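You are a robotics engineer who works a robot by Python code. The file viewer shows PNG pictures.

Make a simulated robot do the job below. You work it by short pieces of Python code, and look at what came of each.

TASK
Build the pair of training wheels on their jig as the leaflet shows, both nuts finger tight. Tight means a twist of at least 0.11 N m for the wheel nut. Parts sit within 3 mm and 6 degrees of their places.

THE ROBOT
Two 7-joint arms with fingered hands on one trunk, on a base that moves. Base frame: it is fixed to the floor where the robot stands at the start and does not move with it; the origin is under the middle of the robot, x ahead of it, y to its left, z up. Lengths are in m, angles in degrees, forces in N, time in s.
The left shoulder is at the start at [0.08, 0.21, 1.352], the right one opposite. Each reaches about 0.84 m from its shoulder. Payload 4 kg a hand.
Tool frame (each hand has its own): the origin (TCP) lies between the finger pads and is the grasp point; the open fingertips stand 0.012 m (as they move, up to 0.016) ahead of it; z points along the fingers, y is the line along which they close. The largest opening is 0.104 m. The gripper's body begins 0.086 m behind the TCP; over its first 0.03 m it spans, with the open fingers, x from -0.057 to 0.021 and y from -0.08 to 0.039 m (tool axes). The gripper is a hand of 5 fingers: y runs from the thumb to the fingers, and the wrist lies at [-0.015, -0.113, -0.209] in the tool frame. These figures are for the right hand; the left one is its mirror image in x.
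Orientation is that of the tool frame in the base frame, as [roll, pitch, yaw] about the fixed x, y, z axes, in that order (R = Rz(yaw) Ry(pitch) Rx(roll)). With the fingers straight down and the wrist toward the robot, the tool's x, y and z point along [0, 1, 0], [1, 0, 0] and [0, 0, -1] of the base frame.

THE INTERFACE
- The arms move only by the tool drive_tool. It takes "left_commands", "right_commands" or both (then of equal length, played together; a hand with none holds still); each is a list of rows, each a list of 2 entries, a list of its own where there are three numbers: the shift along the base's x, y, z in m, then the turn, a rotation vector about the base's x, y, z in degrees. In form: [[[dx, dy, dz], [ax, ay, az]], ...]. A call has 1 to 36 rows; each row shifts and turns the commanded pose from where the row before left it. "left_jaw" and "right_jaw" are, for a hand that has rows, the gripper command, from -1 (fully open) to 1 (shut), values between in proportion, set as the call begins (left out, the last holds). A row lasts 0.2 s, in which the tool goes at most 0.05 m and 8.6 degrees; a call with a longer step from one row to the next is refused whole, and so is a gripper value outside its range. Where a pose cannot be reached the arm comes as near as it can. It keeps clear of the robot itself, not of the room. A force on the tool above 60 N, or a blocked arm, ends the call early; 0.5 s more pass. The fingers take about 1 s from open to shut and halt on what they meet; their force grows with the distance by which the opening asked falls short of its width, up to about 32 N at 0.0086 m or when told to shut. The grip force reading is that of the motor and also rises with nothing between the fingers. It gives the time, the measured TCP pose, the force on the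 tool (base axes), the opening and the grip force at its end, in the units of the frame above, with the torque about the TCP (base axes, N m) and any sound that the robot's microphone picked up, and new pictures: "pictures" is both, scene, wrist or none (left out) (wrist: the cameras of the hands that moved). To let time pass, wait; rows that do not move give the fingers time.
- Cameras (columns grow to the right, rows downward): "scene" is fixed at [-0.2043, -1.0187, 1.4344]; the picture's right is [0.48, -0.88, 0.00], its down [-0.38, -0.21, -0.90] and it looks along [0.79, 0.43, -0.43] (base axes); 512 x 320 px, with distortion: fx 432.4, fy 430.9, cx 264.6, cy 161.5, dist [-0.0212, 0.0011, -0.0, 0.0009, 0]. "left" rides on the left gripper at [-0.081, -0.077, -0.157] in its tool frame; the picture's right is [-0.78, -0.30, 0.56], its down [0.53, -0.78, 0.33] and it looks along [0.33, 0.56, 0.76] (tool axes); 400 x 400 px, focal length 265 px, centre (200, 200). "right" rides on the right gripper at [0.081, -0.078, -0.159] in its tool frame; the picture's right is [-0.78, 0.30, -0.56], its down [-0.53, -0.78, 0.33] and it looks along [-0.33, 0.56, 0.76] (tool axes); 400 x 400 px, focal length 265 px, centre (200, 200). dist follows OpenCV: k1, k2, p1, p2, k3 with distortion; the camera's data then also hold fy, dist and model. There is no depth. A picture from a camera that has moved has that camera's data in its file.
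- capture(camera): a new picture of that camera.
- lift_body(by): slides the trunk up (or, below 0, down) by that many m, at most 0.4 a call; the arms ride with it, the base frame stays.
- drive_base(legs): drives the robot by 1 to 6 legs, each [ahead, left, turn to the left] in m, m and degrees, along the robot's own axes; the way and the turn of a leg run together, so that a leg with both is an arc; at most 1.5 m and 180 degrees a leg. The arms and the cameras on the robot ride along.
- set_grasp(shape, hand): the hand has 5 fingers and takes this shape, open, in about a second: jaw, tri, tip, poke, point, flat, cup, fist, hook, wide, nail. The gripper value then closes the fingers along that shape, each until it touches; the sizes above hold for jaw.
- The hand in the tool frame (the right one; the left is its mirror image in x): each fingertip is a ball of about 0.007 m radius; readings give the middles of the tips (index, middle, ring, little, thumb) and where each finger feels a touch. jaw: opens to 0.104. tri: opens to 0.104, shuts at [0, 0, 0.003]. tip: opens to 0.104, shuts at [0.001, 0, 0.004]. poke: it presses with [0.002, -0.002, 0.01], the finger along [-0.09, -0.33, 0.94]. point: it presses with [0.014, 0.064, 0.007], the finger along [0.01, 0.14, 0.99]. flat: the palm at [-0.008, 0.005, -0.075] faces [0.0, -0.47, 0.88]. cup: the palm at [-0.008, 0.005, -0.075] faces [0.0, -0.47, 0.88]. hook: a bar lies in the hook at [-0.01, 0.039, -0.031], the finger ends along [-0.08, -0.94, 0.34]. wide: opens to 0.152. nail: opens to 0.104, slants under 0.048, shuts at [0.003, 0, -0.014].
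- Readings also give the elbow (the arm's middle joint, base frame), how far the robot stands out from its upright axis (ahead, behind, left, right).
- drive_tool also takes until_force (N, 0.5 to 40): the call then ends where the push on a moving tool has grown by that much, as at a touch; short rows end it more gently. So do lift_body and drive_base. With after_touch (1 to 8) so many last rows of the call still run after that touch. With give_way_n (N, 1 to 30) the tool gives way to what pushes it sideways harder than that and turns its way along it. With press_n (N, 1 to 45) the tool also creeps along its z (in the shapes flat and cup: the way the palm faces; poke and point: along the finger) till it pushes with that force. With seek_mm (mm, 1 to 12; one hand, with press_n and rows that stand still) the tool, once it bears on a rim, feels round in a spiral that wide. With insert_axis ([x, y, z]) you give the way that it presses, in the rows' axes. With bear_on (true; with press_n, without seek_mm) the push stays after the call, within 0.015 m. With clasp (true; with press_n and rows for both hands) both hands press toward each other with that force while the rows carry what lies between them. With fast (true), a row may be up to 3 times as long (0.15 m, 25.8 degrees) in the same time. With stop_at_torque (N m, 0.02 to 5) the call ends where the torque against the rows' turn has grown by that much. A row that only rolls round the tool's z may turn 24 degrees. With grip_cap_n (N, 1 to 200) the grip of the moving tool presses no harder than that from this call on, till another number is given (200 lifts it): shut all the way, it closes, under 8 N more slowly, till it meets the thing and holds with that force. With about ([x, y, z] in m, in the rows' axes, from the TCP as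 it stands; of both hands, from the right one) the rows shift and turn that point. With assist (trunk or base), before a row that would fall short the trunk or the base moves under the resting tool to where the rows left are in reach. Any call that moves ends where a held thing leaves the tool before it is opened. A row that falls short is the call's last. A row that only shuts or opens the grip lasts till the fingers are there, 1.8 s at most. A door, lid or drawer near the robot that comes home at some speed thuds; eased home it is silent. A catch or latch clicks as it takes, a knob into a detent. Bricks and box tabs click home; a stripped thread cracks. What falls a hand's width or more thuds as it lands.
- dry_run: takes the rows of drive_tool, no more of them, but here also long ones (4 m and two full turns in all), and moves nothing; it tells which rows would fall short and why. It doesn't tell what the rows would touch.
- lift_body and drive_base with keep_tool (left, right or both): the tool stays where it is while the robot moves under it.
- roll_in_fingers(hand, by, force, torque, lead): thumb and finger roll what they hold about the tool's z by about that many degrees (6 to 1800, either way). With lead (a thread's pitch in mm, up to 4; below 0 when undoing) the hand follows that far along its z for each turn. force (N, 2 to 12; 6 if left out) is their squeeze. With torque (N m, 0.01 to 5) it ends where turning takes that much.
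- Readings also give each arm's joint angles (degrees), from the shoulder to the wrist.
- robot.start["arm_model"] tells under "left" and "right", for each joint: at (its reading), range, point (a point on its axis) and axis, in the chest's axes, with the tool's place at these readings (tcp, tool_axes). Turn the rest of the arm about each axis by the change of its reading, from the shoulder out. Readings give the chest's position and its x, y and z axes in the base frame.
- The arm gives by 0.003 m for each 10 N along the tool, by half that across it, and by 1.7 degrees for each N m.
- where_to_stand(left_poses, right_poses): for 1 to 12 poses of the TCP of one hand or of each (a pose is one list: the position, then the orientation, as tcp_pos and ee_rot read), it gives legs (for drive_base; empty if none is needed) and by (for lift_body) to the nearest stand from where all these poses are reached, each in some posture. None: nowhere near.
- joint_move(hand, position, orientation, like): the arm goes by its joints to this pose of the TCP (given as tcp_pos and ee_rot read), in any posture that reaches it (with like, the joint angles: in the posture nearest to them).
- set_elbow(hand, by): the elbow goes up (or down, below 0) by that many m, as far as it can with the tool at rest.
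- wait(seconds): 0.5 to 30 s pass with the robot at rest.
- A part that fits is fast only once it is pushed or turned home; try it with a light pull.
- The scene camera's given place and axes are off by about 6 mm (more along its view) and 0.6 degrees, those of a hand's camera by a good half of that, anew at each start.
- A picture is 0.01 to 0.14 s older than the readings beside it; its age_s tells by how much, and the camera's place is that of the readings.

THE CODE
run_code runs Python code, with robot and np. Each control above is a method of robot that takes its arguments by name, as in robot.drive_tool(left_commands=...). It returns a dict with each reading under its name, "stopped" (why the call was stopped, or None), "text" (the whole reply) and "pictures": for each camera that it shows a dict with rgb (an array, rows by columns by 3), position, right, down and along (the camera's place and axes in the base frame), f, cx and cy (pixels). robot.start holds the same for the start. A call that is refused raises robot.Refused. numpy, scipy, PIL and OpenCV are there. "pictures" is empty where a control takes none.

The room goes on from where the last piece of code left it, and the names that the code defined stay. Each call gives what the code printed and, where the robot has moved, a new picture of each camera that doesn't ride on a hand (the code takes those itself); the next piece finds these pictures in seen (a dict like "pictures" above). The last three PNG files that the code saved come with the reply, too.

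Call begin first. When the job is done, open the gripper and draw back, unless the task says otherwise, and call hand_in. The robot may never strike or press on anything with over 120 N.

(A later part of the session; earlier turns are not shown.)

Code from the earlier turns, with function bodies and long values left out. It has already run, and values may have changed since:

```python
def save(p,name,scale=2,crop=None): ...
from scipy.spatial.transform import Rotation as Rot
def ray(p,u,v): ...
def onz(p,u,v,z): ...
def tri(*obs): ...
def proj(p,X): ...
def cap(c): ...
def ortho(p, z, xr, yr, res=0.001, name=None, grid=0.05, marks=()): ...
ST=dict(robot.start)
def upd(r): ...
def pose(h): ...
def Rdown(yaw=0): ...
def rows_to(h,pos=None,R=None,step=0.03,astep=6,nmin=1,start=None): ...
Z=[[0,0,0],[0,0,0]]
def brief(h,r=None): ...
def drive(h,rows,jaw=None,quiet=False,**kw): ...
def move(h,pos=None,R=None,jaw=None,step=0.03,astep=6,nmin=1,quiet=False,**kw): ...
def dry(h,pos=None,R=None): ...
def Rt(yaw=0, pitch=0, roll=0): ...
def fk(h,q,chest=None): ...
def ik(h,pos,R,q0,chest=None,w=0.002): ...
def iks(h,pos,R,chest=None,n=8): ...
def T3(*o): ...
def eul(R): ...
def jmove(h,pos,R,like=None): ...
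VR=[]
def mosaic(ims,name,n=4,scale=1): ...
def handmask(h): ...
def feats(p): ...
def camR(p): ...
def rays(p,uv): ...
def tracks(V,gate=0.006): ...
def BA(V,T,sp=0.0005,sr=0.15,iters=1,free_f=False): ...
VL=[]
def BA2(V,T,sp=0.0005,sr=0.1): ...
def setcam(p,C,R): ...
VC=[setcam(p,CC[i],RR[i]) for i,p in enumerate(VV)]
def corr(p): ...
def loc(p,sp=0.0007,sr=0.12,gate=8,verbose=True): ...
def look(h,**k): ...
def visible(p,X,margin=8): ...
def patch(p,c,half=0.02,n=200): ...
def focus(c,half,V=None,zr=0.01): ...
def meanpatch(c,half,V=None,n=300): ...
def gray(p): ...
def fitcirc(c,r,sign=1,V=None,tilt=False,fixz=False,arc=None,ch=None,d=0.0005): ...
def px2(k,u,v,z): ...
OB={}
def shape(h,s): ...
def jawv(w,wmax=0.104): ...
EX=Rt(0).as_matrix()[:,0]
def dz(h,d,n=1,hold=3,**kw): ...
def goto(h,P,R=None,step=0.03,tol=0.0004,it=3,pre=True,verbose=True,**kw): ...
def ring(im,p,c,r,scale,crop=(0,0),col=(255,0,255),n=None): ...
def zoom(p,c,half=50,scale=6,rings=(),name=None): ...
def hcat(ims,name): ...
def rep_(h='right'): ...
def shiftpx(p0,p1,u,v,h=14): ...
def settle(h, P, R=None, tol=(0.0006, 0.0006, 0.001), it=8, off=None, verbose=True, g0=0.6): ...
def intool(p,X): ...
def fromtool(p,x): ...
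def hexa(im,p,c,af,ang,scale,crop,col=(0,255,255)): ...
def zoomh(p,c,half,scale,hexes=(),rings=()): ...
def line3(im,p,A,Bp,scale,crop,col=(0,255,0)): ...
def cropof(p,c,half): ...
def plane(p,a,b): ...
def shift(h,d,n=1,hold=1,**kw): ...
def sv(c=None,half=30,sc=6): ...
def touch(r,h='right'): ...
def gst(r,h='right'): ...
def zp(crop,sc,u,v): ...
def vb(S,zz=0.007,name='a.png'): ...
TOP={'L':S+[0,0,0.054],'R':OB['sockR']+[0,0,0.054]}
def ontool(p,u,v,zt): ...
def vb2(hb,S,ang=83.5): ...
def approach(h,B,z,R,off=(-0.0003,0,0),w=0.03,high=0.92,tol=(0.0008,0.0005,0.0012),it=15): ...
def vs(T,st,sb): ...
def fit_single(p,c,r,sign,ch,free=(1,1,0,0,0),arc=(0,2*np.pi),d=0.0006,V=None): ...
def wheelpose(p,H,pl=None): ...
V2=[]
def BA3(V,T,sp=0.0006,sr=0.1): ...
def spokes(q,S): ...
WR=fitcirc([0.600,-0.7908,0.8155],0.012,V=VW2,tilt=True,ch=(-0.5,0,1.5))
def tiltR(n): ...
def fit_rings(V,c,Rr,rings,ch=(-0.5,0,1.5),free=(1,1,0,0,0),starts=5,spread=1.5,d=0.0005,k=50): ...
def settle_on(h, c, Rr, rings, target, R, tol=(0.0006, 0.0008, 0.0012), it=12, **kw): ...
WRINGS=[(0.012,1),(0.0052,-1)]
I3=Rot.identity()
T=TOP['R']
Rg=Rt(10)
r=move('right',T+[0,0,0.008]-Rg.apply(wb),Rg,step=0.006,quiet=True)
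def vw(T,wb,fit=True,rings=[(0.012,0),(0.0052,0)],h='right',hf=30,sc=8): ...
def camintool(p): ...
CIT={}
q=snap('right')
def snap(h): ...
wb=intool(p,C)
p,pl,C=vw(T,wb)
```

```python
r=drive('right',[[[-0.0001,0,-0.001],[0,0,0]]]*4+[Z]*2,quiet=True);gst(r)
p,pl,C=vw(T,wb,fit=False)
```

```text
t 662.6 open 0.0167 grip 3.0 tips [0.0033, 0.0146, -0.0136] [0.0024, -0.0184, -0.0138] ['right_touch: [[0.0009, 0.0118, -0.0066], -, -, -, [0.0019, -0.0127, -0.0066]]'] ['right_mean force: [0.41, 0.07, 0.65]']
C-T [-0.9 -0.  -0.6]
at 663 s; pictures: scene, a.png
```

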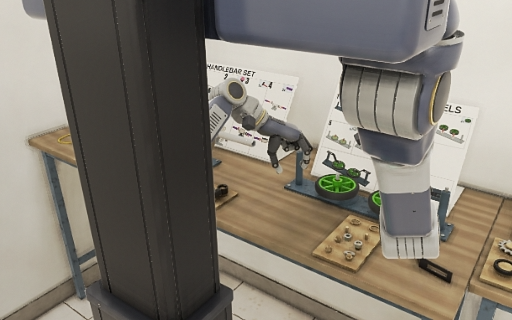

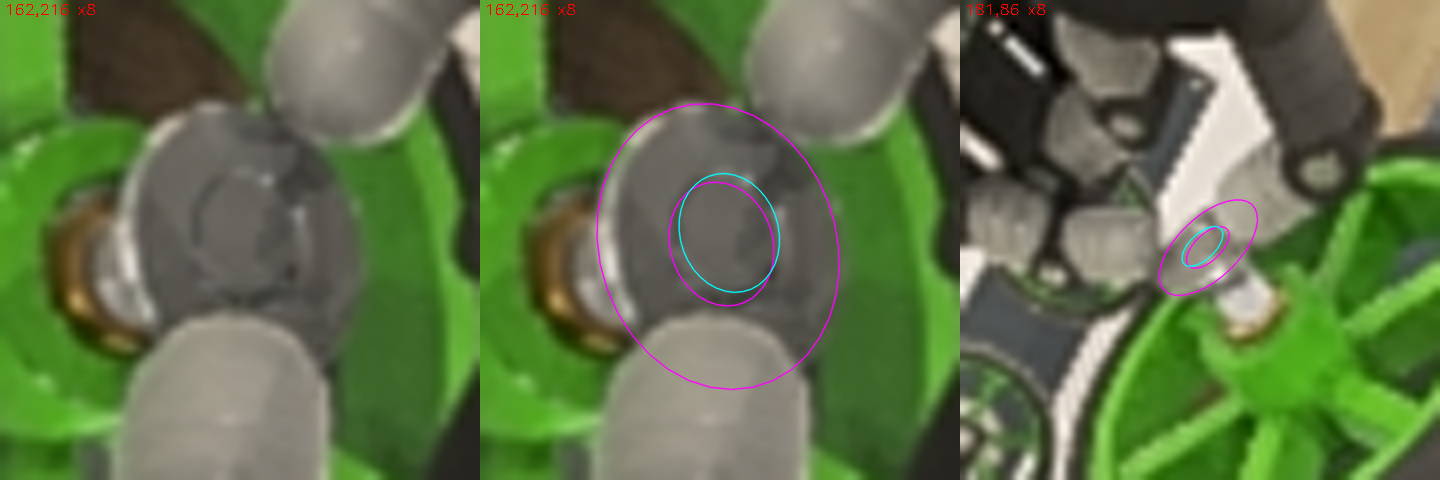

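```python
r=drive('right',[[[0.0005,0,0],[0,0,0]]]+[[[0,0,-0.001],[0,0,0]]]*3+[Z]*2,quiet=True,until_force=2.5);gst(r)
p,pl,C=vw(T,wb,fit=False)
```

```text
t 664.0 open 0.0167 grip 3.4 tips [0.0033, 0.0146, -0.0136] [0.0024, -0.0184, -0.0138] ['right_touch: [[0.0011, 0.0104, -0.0075], -, -, -, [0.0024, -0.0131, -0.0069]]'] ['right_mean force: [-0.21, 0.05, 0.43]']
C-T [-0.3  0.2 -4.2]
at 664 s; pictures: scene, a.png
```

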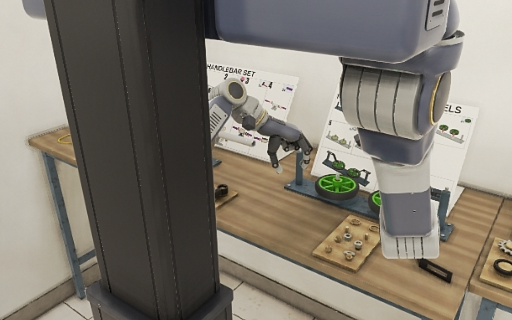

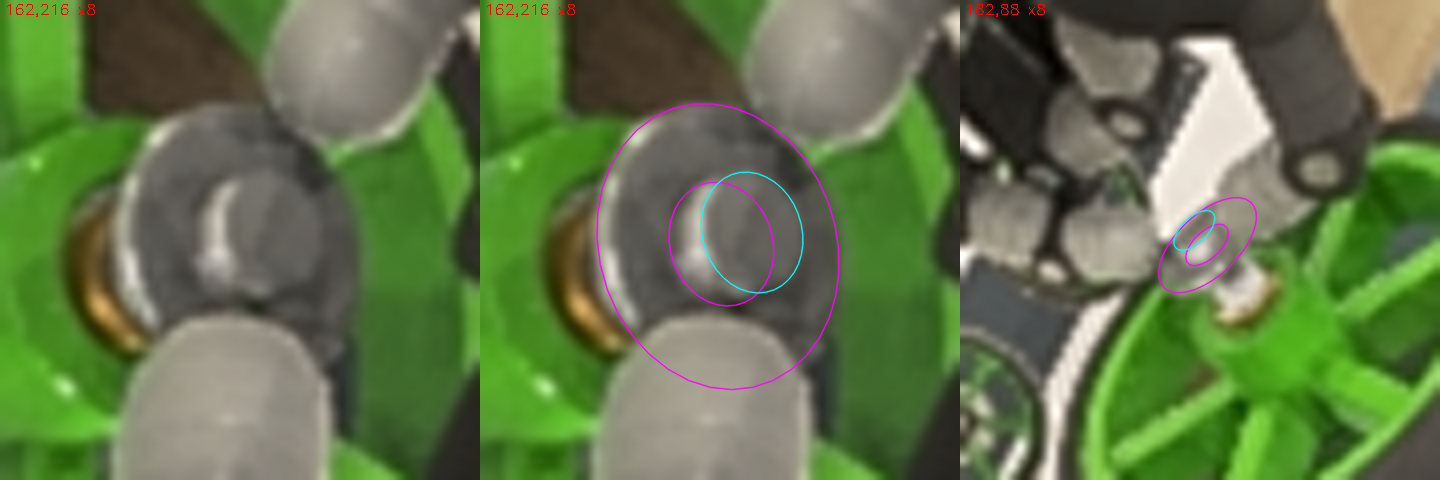

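```python
r=drive('right',[[[0,0,-0.0015],[0,0,0]]]*7+[Z],quiet=True,until_force=2.5);gst(r)
r=drive('right',[Z]*2,jaw=jawv(0.034),quiet=True)
shift('right',[0,0,0.045],5,0,quiet=True)
move('right',[0.79,-0.84,0.92],Rt(10),quiet=True)
p=look('right');pl=look('left');S=OB['sockR']
C,R_,s=fit_rings([p,pl],S+[0,0,0.037],I3,[(0.012,1)],free=(1,1,1,1,1));print(C-S,R_.apply([0,0,1]),s)
hcat([zoom(q,C,30,8,[(S+[0,0,0.037],0.012),(T,0.005)]) for q in (p,pl)],'a.png')
```

```text
t 665.8 open 0.0167 grip 2.7 tips [0.0033, 0.0146, -0.0136] [0.0024, -0.0184, -0.0138] ['right_touch: [[0.001, 0.0105, -0.007], -, -, -, [0.0022, -0.0126, -0.0068]]'] []
loc right: 232/270 inl, shift mm [-1.19 -0.5   0.8 ] rot [ 0.02  0.01 -0.1 ]
loc left: 182/197 inl, shift mm [ 0.26 -0.23 -0.26] rot [ 0.02 -0.02 -0.01]
[-0.0006  0.0006  0.0376] [-0.0972  0.0645  0.9932] 0.5633713603019714
at 670 s; pictures: scene, a.png
```

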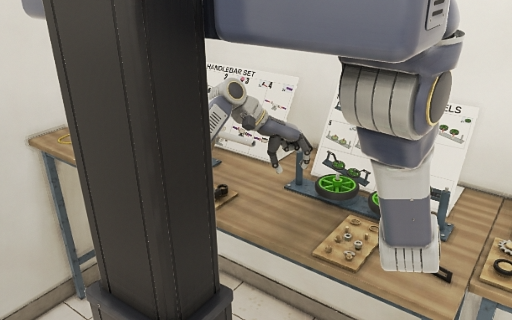

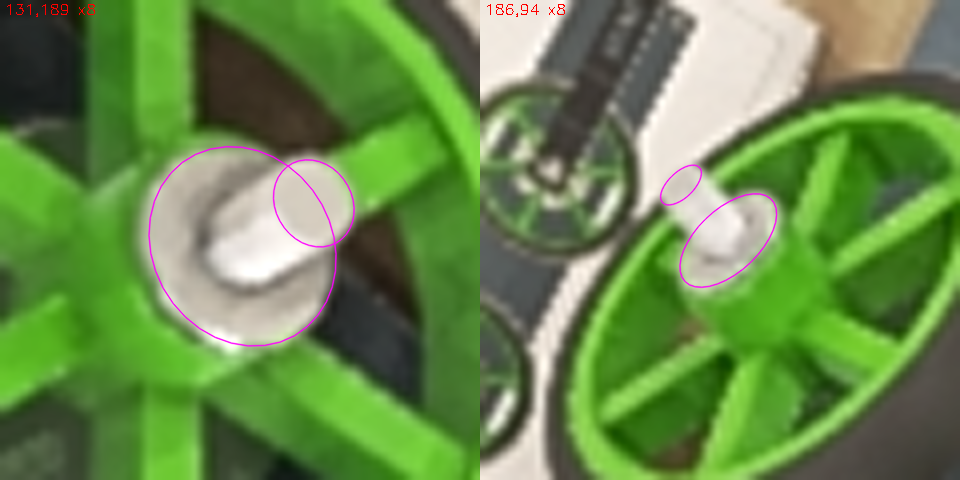

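```python
move('left',[0.60,-0.56,0.93],Rt(-50,10),quiet=True)
V=[]
for P,y,pi in [([0.62,-0.82,0.90],10,0),([0.58,-0.80,0.87],20,0),([0.58,-0.81,0.87],50,0),([0.60,-0.81,0.87],86,0)]:
    move('right',P,Rt(y,pi),quiet=True);V.append(look('right'))
V.append(look('left'))
C,R_,s=fit_rings(V,WR,tiltR([0.29,0.145,0.945]),WRINGS,free=(1,1,1,1,1),starts=10,spread=1.5);print(C,R_.apply([0,0,1]),s)
mosaic([zoom(q,C,40,4,[(C,0.012,(255,0,255),R_)]) for q in V],'a.png',5)
```

```text
loc right: 174/200 inl, shift mm [-0.01  0.3   0.4 ] rot [ 0.03 -0.06  0.04]
loc right: 165/190 inl, shift mm [0.61 0.3  0.06] rot [ 0.01 -0.04  0.06]
loc right: 84/93 inl, shift mm [0.84 0.51 0.28] rot [ 0.11 -0.06 -0.01]
loc: few matches 1
loc left: 142/158 inl, shift mm [-0.32 -0.48 -0.09] rot [-0.03  0.03 -0.08]
[ 0.6004 -0.7906  0.8141] [0.3553 0.0649 0.9325] 0.6512867212295532
at 677 s; pictures: scene, a.png
```

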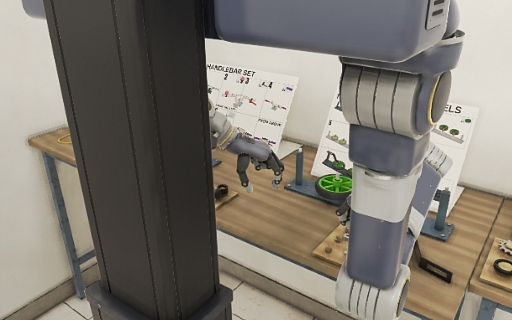

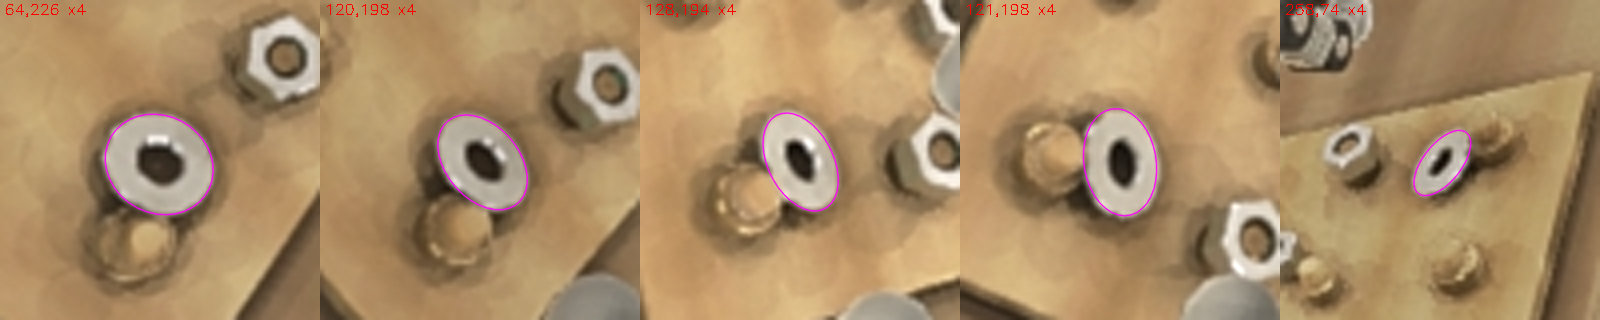

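```python
B=C.copy();RL=R_;Rg=Rt(88)
move('right',[B[0],B[1],0.87],Rg,jaw=jawv(0.034),quiet=True);move('right',[B[0]+0.003,B[1],0.825],Rg,step=0.015,quiet=True)
p,C=settle_on('right',B,RL,WRINGS,(0.0035,-0.0005,0.825-B[2]),Rg,it=2,tol=(0.001,0.001,0.002),spread=2.5)
drive('right',[[[0,0,-0.004],[0,0,0]]]*4+[Z],quiet=True,until_force=3)
p,C=settle_on('right',B,RL,WRINGS,(0.0035,-0.0005,0.8065-B[2]),Rg,tol=(0.0007,0.001,0.0012))
r=drive('right',[Z]*8,press_n=3,quiet=True);gst(r)
p0=look('right',verbose=False)
r=drive('right',[Z]*5,jaw=1,grip_cap_n=5,press_n=3,quiet=True);gst(r)
p1=look('right',verbose=False);pl=look('left')
hcat([zoom(p0,B,40,6),zoom(p1,B,40,6),zoom(pl,B,40,6,[(B,0.012)])],'a.png')
```

```text
settle_on [[-0.1, 0.8, -0.8, np.float64(0.7)]]
settle_on [[-0.8, 0.4, 2.8, np.float64(0.6)], [0.5, -0.6, -0.3, np.float64(0.64)]]
  t 682.6 open 0.0354 grip 0.1 tips [0.0014, 0.0241, -0.0144] [0.0018, -0.0252, -0.0153] ['right_touch: [[0.0065, 0.0197, -0.0073], -, -, -, -]'] ['right_mean force: [0.15, 0.19, 1.3]']
  t 684.5 open 0.0128 grip 4.7 tips [0.0026, 0.0113, -0.0156] [0.0019, -0.0137, -0.0161] ['right_touch: [[0.0068, 0.0136, -0.0085], -, -, -, -]'] ['right_mean force: [0.35, 0.37, 2.1]']
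loc left: 162/177 inl, shift mm [-0.2  -0.29 -0.03] rot [-0.03  0.02 -0.11]
at 685 s; pictures: scene, a.png
```

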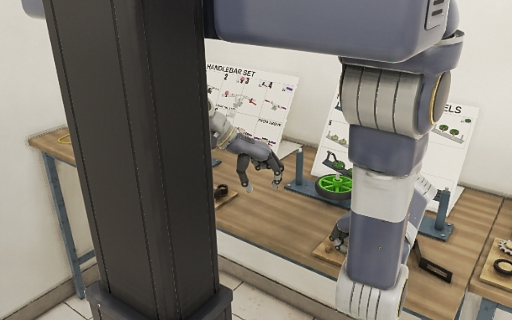

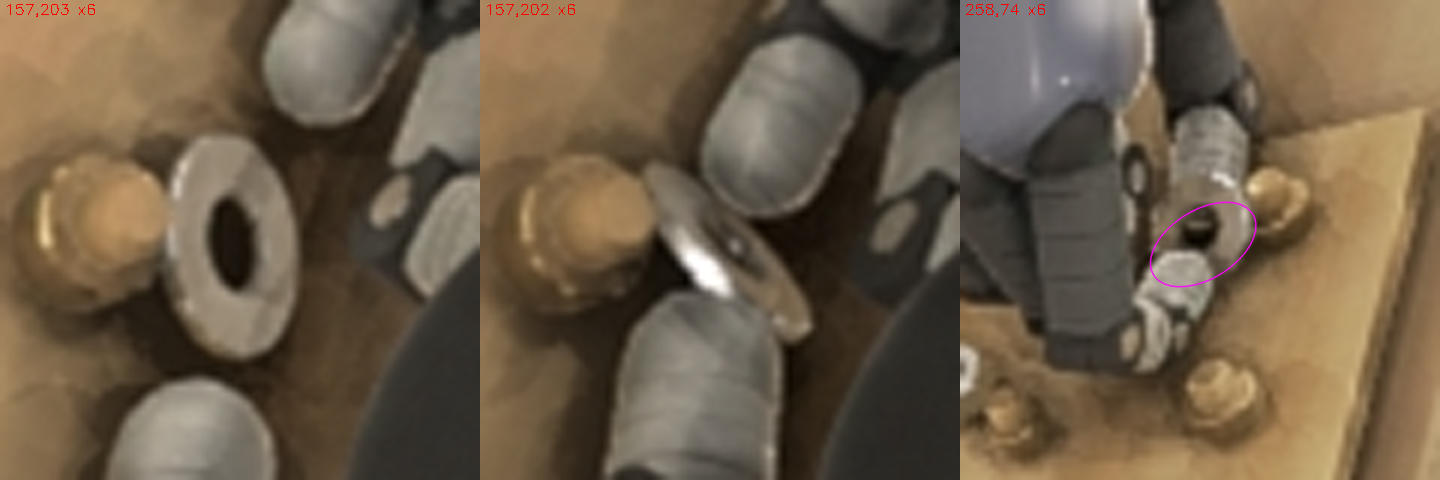

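```python
r=drive('right',[Z]*3,jaw=jawv(0.034),quiet=True);gst(r)
p0=look('right',verbose=False)
shift('right',[0,0,0.04],5,0,quiet=True)
p=look('right',verbose=False);pl=look('left')
hcat([zoom(p0,B,40,6),zoom(p,B,40,6),zoom(pl,B,40,6,[(B,0.012)])],'a.png')
```

```text
t 686.2 open 0.0298 grip 1.3 tips [0.0021, 0.021, -0.0147] [0.002, -0.0219, -0.0166] ['right_touch: [[0.0061, 0.0169, -0.0081], -, -, -, [0.0002, -0.0223, -0.0083]]'] ['right_mean force: [0.02, -0.06, 1.5]']
loc left: 152/166 inl, shift mm [-0.29 -0.2  -0.14] rot [-0.03  0.01 -0.11]
at 688 s; pictures: scene, a.png
```

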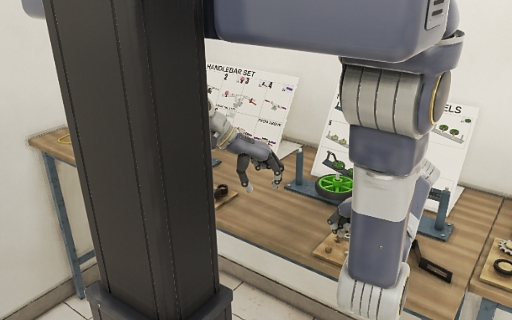

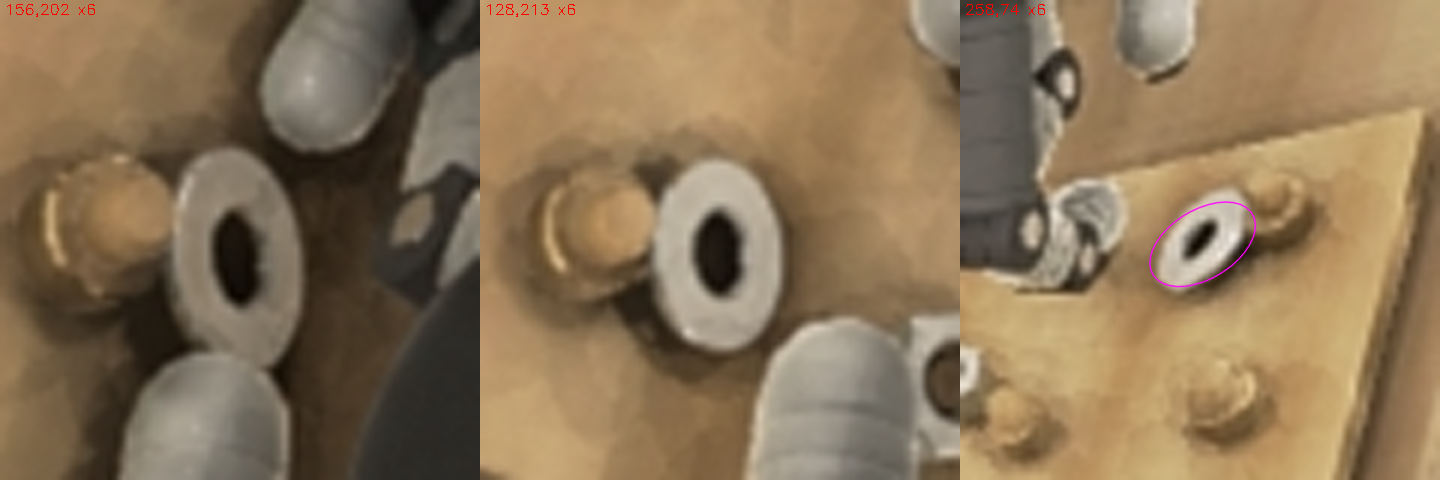

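```python
move('right',[B[0]+0.004,B[1]-0.002,0.825],Rg,step=0.015,quiet=True)
p,C=settle_on('right',B,RL,WRINGS,(0.0035,0.001,0.825-B[2]),Rg,it=2,tol=(0.001,0.001,0.002),spread=2.5)
drive('right',[[[0,0,-0.004],[0,0,0]]]*5+[Z],quiet=True,until_force=3)
p,C=settle_on('right',B,RL,WRINGS,(0.0035,0.001,0.8048-B[2]),Rg,tol=(0.001,0.0015,0.0008))
r=drive('right',[[[0.0003,0.0015,0],[0,0,0]]]*12+[Z],until_force=3,quiet=True);gst(r)
p0=look('right',verbose=False);pl=look('left')
hcat([zoom(p,B,40,6),zoom(p0,(200,243),40,6),zoom(pl,B,40,6,[(B,0.012)])],'a.png')
```

```text
settle_on [[0.7, -2.9, 0.5, np.float64(0.65)], [-1.0, 0.9, -0.0, np.float64(0.69)], [-0.0, 0.1, -0.9, np.float64(0.69)]]
settle_on [[-0.2, 0.5, 0.1, np.float64(0.57)]]
  t 694.0 open 0.0333 grip 0.1 tips [0.0019, 0.0238, -0.0134] [0.0022, -0.0251, -0.014] [] []
loc left: 147/160 inl, shift mm [-0.32 -0.53 -0.13] rot [-0.03  0.02 -0.08]
at 694 s; pictures: scene, a.png
```

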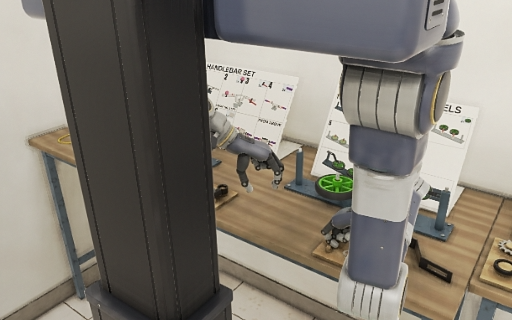

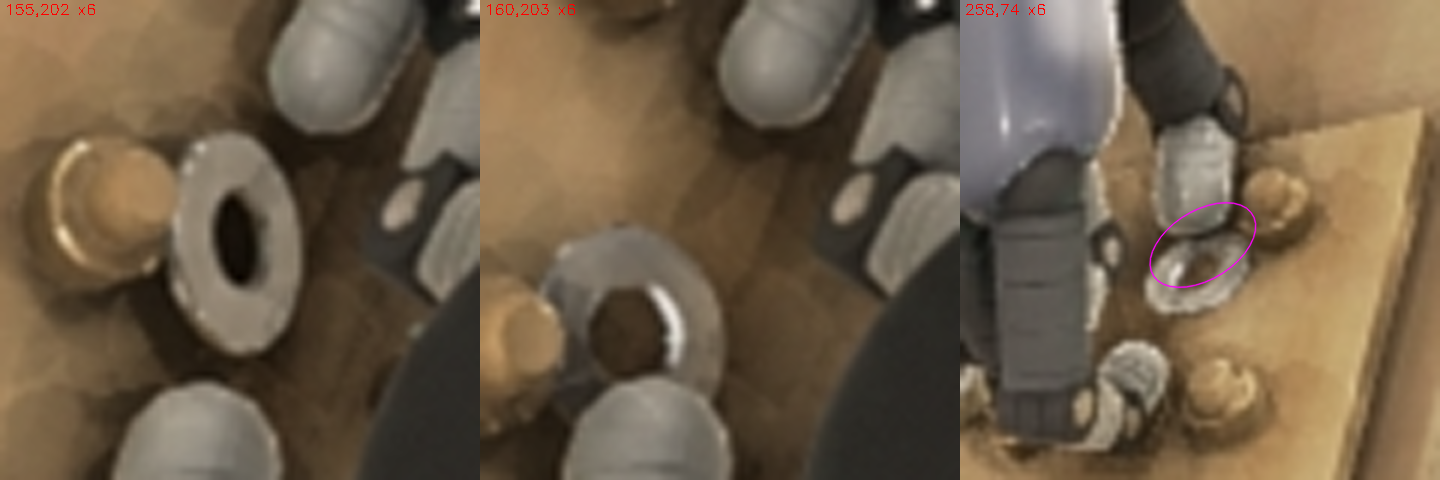

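```python
shift('right',[0,0,0.02],4,0,quiet=True);shift('right',[0,-0.012,0],2,1,quiet=True)
p=look('right',verbose=False);pl=look('left')
C,R_,s=fit_rings([p,pl],[0.604,-0.784,0.8112],I3,WRINGS,free=(1,1,0,0,0),starts=12,spread=3);print(C,s)
B=C.copy();pa=p
p,C=settle_on('right',B,I3,WRINGS,(0.0025,-0.0005,0.825-B[2]),Rg,it=2,tol=(0.001,0.001,0.002),spread=2.5)
drive('right',[[[0,0,-0.004],[0,0,0]]]*4+[Z],quiet=True,until_force=3)
p,C=settle_on('right',B,I3,WRINGS,(0.0025,-0.0005,0.8065-B[2]),Rg,tol=(0.0006,0.001,0.0012))
hcat([zoom(pa,B,40,6,[(B,0.012)]),zoom(p,B,40,6,[(C,0.012)]),zoom(pl,B,40,6,[(B,0.012)])],'a.png')
```

```text
loc left: 152/168 inl, shift mm [-0.31 -0.26 -0.18] rot [-0.03  0.   -0.1 ]
[ 0.6009 -0.7864  0.8112] 0.5058600902557373
settle_on [[4.1, 1.2, -0.4, np.float64(0.57)], [0.8, -0.2, -1.4, np.float64(0.55)]]
settle_on [[0.7, -0.5, 2.5, np.float64(0.52)], [-0.9, -0.3, 0.9, np.float64(0.49)], [0.8, -0.3, 0.7, np.float64(0.51)], [0.6, 0.1, 0.0, np.float64(0.52)]]
at 701 s; pictures: scene, a.png
```

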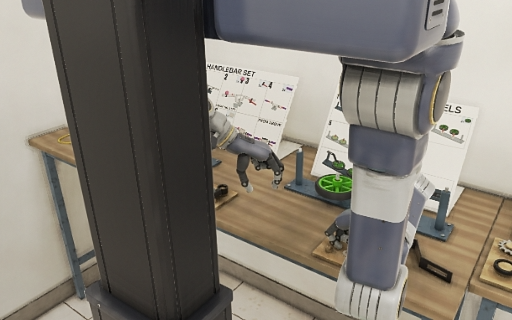

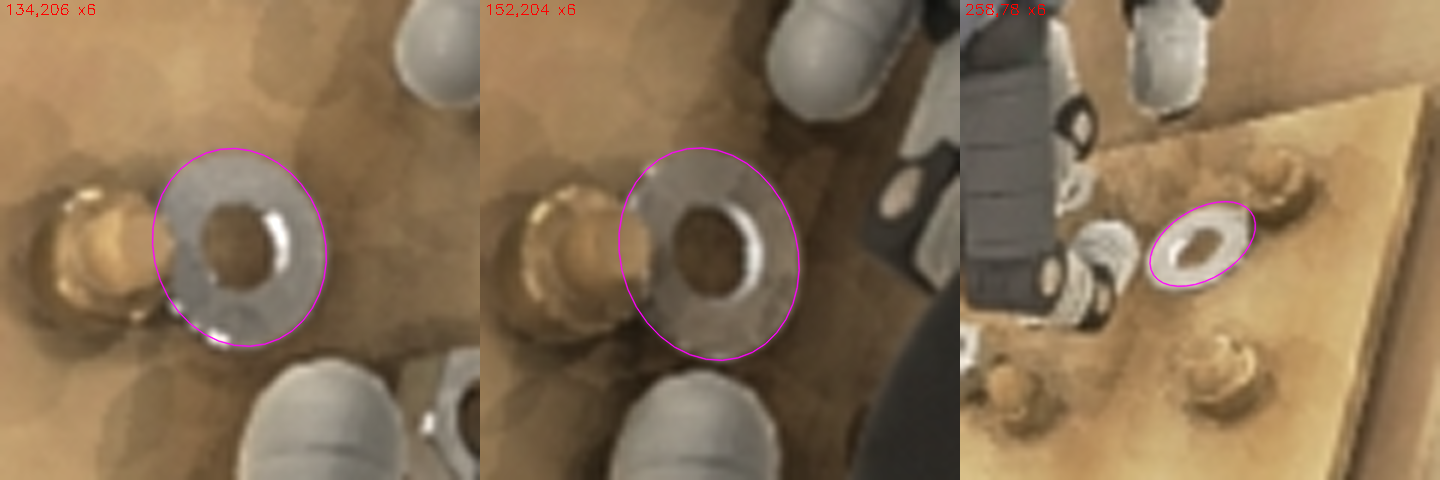

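```python
r=drive('right',[Z]*9,press_n=3,quiet=True);gst(r)
r=drive('right',[Z]*5,jaw=1,grip_cap_n=5,press_n=3,quiet=True);gst(r)
p1=look('right',verbose=False)
if 0.013<ST['right_opening']<0.022 and not r['stopped']:
    r=drive('right',[[[0.001,0.0005,0.004],[0,0,0]]]*2+[[[0,0,0.008],[0,0,0]]]*3+[Z],quiet=True);gst(r)
p=look('right',verbose=False);pl=look('left')
C,R_,s=fit_rings([p,pl],fromtool(p,[0.003,-0.001,-0.007]),I3,[(0.012,0),(0.0052,0)],free=(1,1,1,1,1),starts=8,k=40);print(intool(p,C),R_.apply([0,0,1]),s)
hcat([zoom(p1,(192,246),30,8),zoom(p,C,30,8,[(C,0.012,(255,0,255),R_),(C,0.0052,(255,0,255),R_)]),zoom(pl,C,30,8,[(C,0.012,(255,0,255),R_)])],'a.png')
```

```text
t 702.9 open 0.0345 grip 0.1 tips [0.0019, 0.0238, -0.0134] [0.0022, -0.025, -0.0158] ['right_touch: [[0.0051, 0.0201, -0.0065], -, -, -, -]'] ['right_mean force: [0.05, 0.38, 1.4]']
  t 704.6 open 0.0175 grip 5.1 tips [0.0033, 0.0158, -0.0136] [0.0025, -0.0179, -0.0143] ['right_touch: [[0.0001, 0.0113, -0.0081], -, -, -, [0.0008, -0.0131, -0.007]]'] ['right_mean force: [0.25, 0.27, 3.22]']
  t 706.0 open 0.0173 grip 4.7 tips [0.003, 0.0156, -0.0131] [0.0025, -0.0179, -0.0143] ['right_touch: [[-0.0001, 0.0113, -0.0072], -, -, -, [-0.0004, -0.0121, -0.0067]]'] []
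loc left: 152/166 inl, shift mm [-0.34 -0.18 -0.06] rot [-0.03  0.01 -0.11]
[ 0.0023 -0.0012 -0.0076] [ 0.0227 -0.091   0.9956] 0.3667144477367401
at 706 s; pictures: scene, a.png
```

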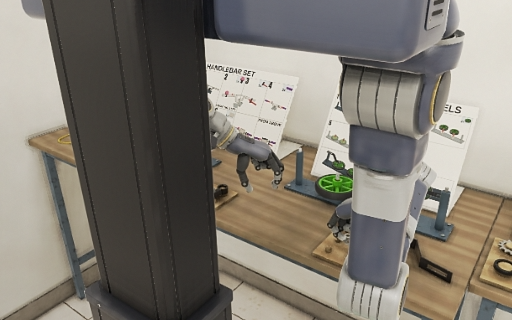

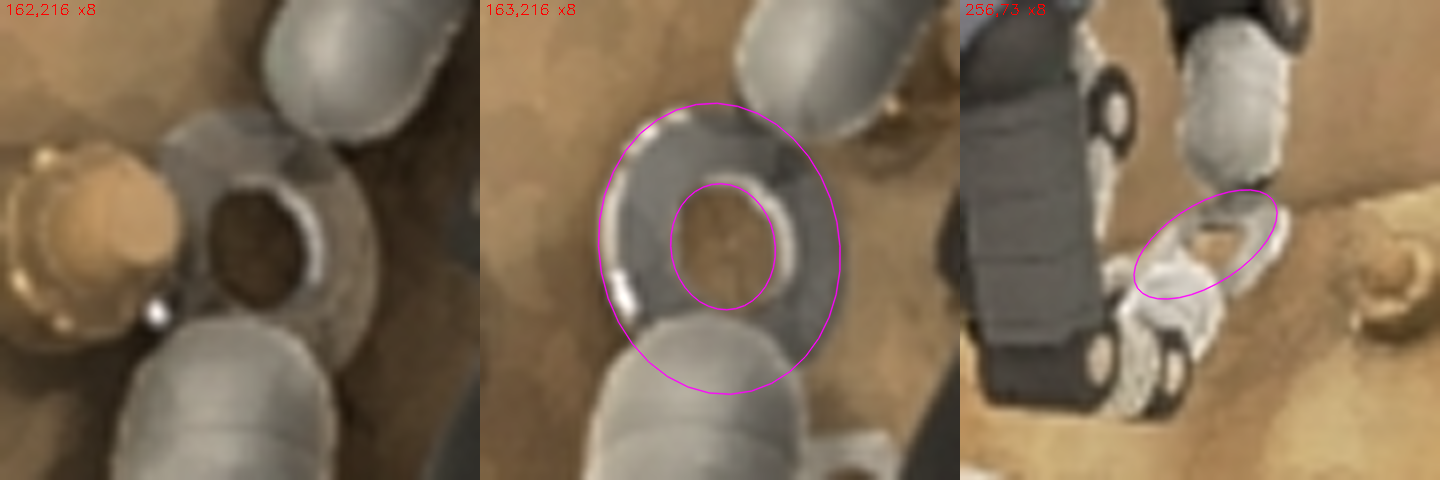

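```python
wb=np.array([0.002,-0.001,-0.0066]);T=TOP['L'];Rg=Rt(10)
r=move('right',[0.62,-0.785,0.90],None,step=0.015,quiet=True)
move('left',[0.62,-0.52,0.98],Rt(-45,10),quiet=True);move('left',[0.70,-0.44,0.98],Rt(-45,10),quiet=True)
r=move('right',T+[0,0,0.02]-Rg.apply(wb),Rg,step=0.015,astep=5,quiet=True);gst(r)
r=move('right',T+[0,0,0.008]-Rg.apply(wb),Rg,step=0.006,quiet=True)
p,pl,C=vw(T,wb);wb=intool(p,C)
p=settle('right',T+[0,0,0.0025],None,off=wb,tol=(0.0003,0.0003,0.001),it=10)
p,pl,C=vw(T,wb)
```

```text
t 714.9 open 0.0171 grip 2.7 tips [0.003, 0.0156, -0.0131] [0.0021, -0.0184, -0.0136] ['right_touch: [[0.0002, 0.0112, -0.0079], -, -, -, [0.0019, -0.013, -0.007]]'] []
fit in tool [ 0.0014 -0.001  -0.0066] 0.47
C-T [-0.5  0.3  7.6]
settle right [ 0.8462 -0.6674  0.8772] [0. 0. 0.] loc [[0.5, -0.2, -5.0], [-0.3, 0.3, -0.9]]
fit in tool [ 0.0012 -0.0011 -0.0066] 0.48
C-T [ 0.4 -0.5  3.3]
at 716 s; pictures: scene, a.png
```

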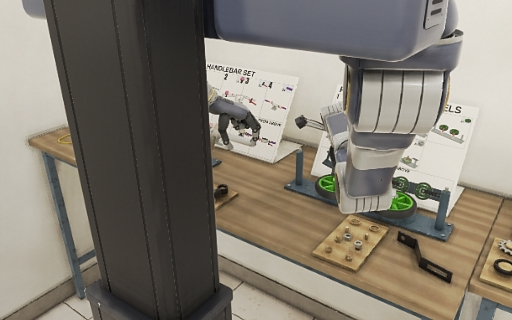

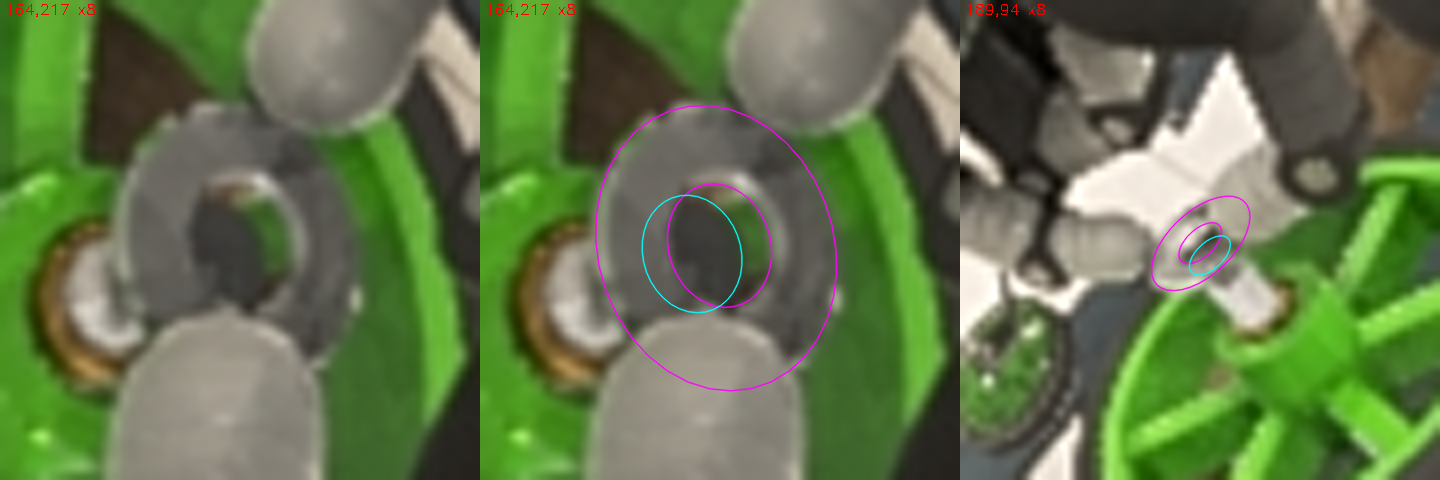

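```python
r=drive('right',[[[-0.0003,0.0004,-0.001],[0,0,0]]]+[[[0,0,-0.001],[0,0,0]]]*4+[Z]*2,quiet=True,until_force=2.5);gst(r)
p,pl,C=vw(T,wb,fit=False)
```

```text
t 718.1 open 0.0173 grip 3.0 tips [0.0027, 0.0147, -0.0128] [0.0021, -0.0184, -0.0136] ['right_touch: [[0.0009, 0.0097, -0.0077], -, -, -, [0.0013, -0.0133, -0.0072]]'] ['right_mean force: [0.38, 0.15, -0.34]']
C-T [ 1.1  0.  -1.2]
at 718 s; pictures: scene, a.png
```

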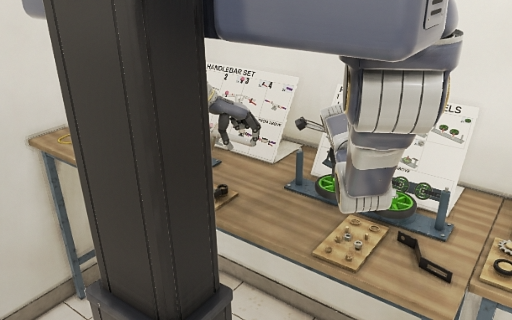

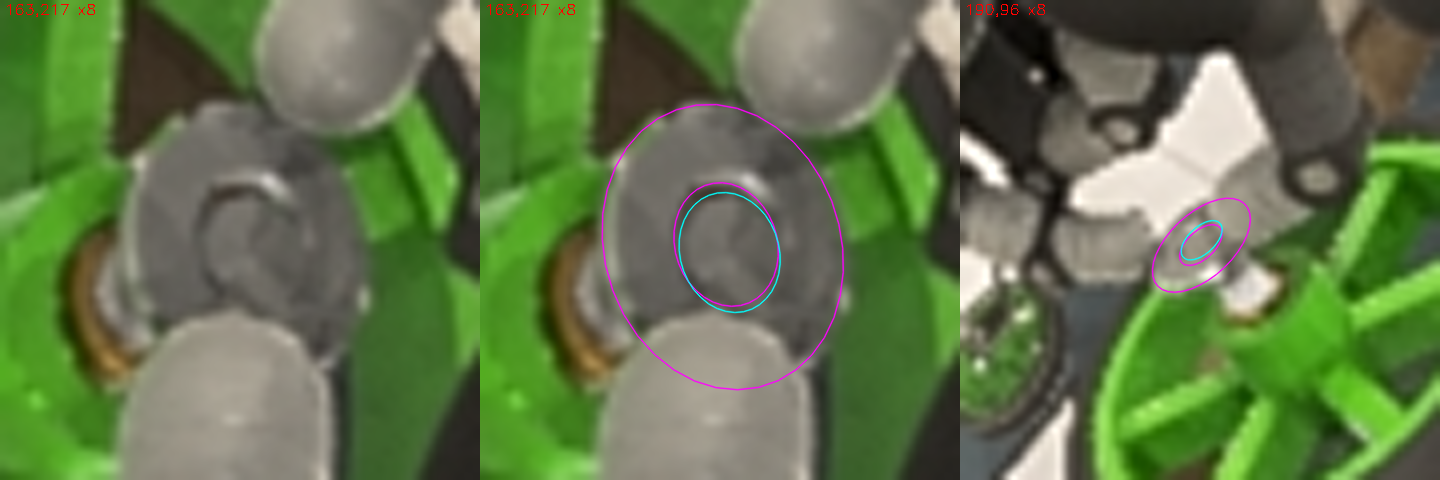

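```python
r=drive('right',[[[-0.0006,0,0],[0,0,0]]]+[[[0,0,-0.001],[0,0,0]]]*3+[Z]*2,quiet=True,until_force=2.5);gst(r)
p,pl,C=vw(T,wb,fit=False)
```

```text
t 719.5 open 0.0165 grip 3.3 tips [0.0027, 0.0147, -0.0128] [0.0032, -0.0186, -0.014] ['right_touch: [[0.0004, 0.0098, -0.0073], -, -, -, [-0.0002, -0.0133, -0.0067]]'] ['right_mean force: [0.19, 0.32, -0.19]']
C-T [-0.3  0.4 -5. ]
at 720 s; pictures: scene, a.png
```

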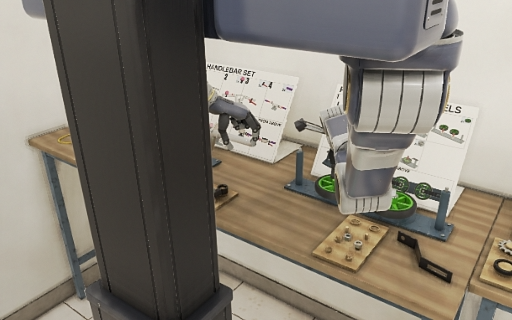

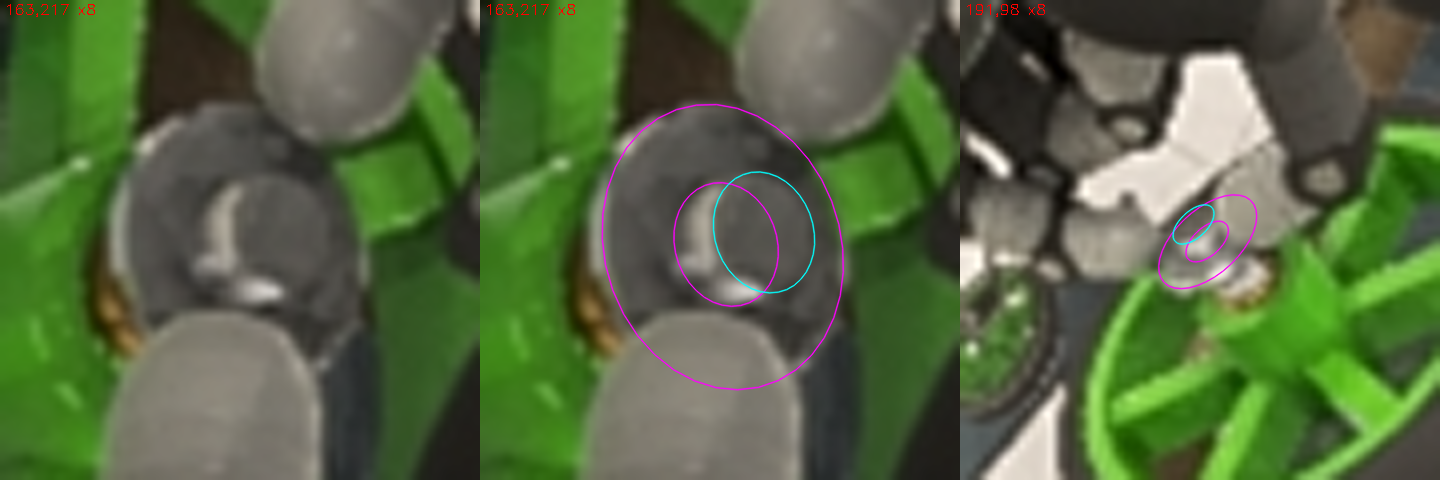

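```python
r=drive('right',[[[0,0,-0.0015],[0,0,0]]]*7+[Z],quiet=True,until_force=2.5);gst(r)
r=drive('right',[Z]*2,jaw=jawv(0.034),quiet=True)
shift('right',[0,0,0.045],5,0,quiet=True)
move('right',[0.80,-0.68,0.93],Rt(10),quiet=True)
p=look('right');pl=look('left');S=OB['sockL']
C,R_,s=fit_rings([p,pl],S+[0,0,0.037],I3,[(0.012,1)],free=(1,1,1,1,1));print(C-S,R_.apply([0,0,1]),s)
hcat([zoom(q,C,30,8,[(S+[0,0,0.037],0.012),(T,0.005)]) for q in (p,pl)],'a.png')
VB=[]
move('right',[0.78,-0.62,0.97],Rt(40),quiet=True);VB.append(look('right'))
move('right',[0.72,-0.80,0.98],Rt(0),quiet=True)
shape('right','tri');drive('right',[Z],jaw=jawv(0.03),quiet=True)
for P,y,pi in [([0.74,-0.96,0.99],0,0),([0.68,-0.98,0.93],0,0),([0.66,-1.0,0.92],20,0),([0.60,-0.98,0.90],0,20),([0.62,-1.02,0.91],-10,0),([0.66,-1.02,0.92],55,0)]:
    move('right',P,Rt(y,pi),quiet=True);VB.append(look('right'))
mosaic(VB,'b.png',4)
```

```text
t 721.3 open 0.0166 grip 2.6 tips [0.0027, 0.0147, -0.0128] [0.0021, -0.0185, -0.0142] ['right_touch: [[-0.0001, 0.0105, -0.0065], -, -, -, [0.0001, -0.0129, -0.0069]]'] []
loc right: 121/146 inl, shift mm [-1.55  1.06  0.81] rot [ 0.07 -0.16  0.02]
loc left: 140/158 inl, shift mm [ 0.29 -0.9  -0.22] rot [ 0.06 -0.01 -0.12]
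[-0.001  -0.0001  0.0376] [-0.1515  0.0269  0.9881] 0.5482153296470642
loc right: 62/75 inl, shift mm [-0.1  -0.59 -0.08] rot [ 0.02 -0.1  -0.07]
loc right: 133/173 inl, shift mm [ 0.7  -0.16 -0.27] rot [-0.04 -0.04 -0.03]
loc right: 28/42 inl, shift mm [-0.18  0.16  0.55] rot [-0.03 -0.08 -0.02]
loc right: 60/75 inl, shift mm [ 0.64  0.63 -0.37] rot [0.09 0.01 0.03]
loc right: 79/95 inl, shift mm [-0.46  0.14  0.43] rot [ 0.08 -0.07  0.03]
loc right: 10/14 inl, shift mm [-0.11  0.22  0.25] rot [-0.04 -0.05  0.04]
loc right: 105/137 inl, shift mm [ 0.41  0.25 -0.28] rot [ 0.06  0.04 -0.14]
at 742 s; pictures: scene, a.png, b.png
```

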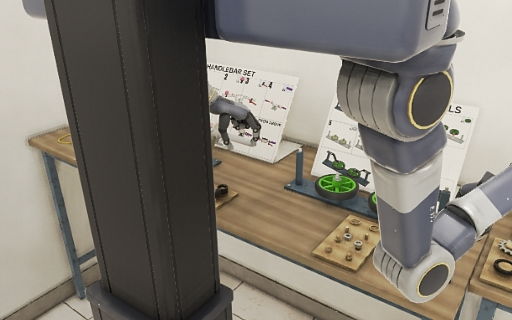

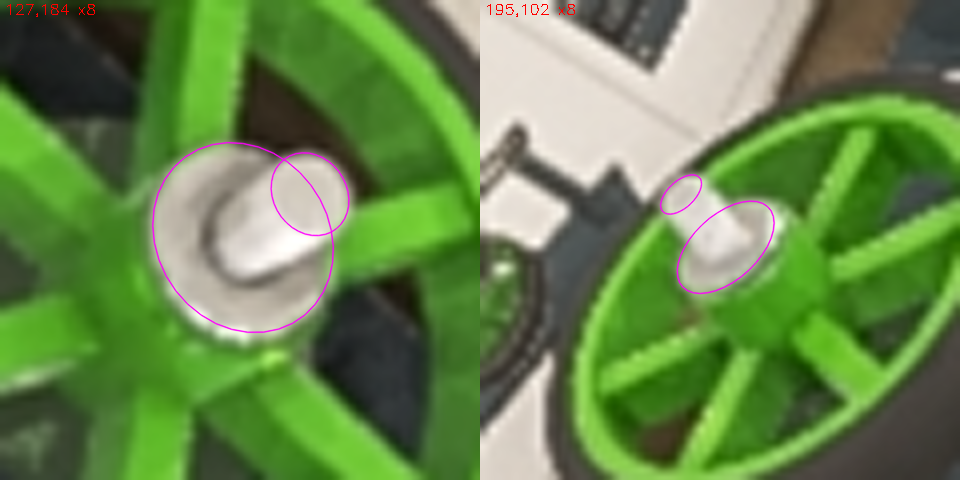

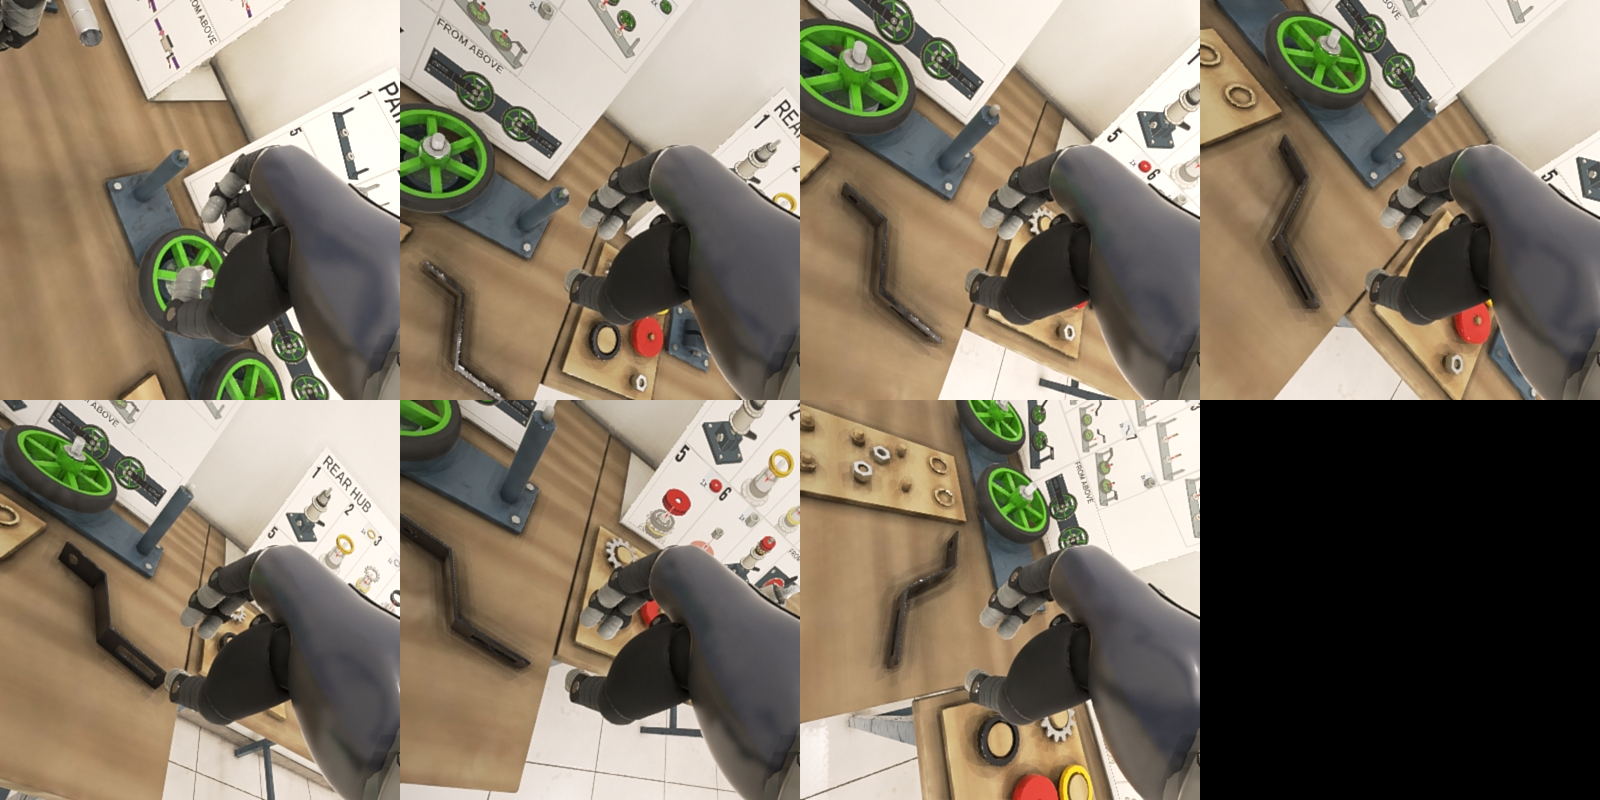

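```python
ims=[ortho(VB[i],0.825,(0.60,0.76),(-1.04,-0.85),0.00027,grid=0.02) for i in (1,2,3,6)]
mosaic(ims,'a.png',2)
VA=VB+VC
PR=OB['sockR']-0.12*EX+[0,0,0.095];PL=OB['sockL']+0.12*EX+[0,0,0.095]
ims=[]
for c in (PR,PL):
    Vv=[q for q in VA if visible(q,c,12)];print(len(Vv))
    ims+=[zoom(q,c,20,8,[(c,0.004)]) for q in Vv[:4]]
mosaic(ims,'b.png',4);print(PR,PL)
```

```text
9
4
[ 0.8127 -0.9478  0.9213] [ 0.8584 -0.5466  0.9215]
at 742 s; pictures: a.png, b.png
```

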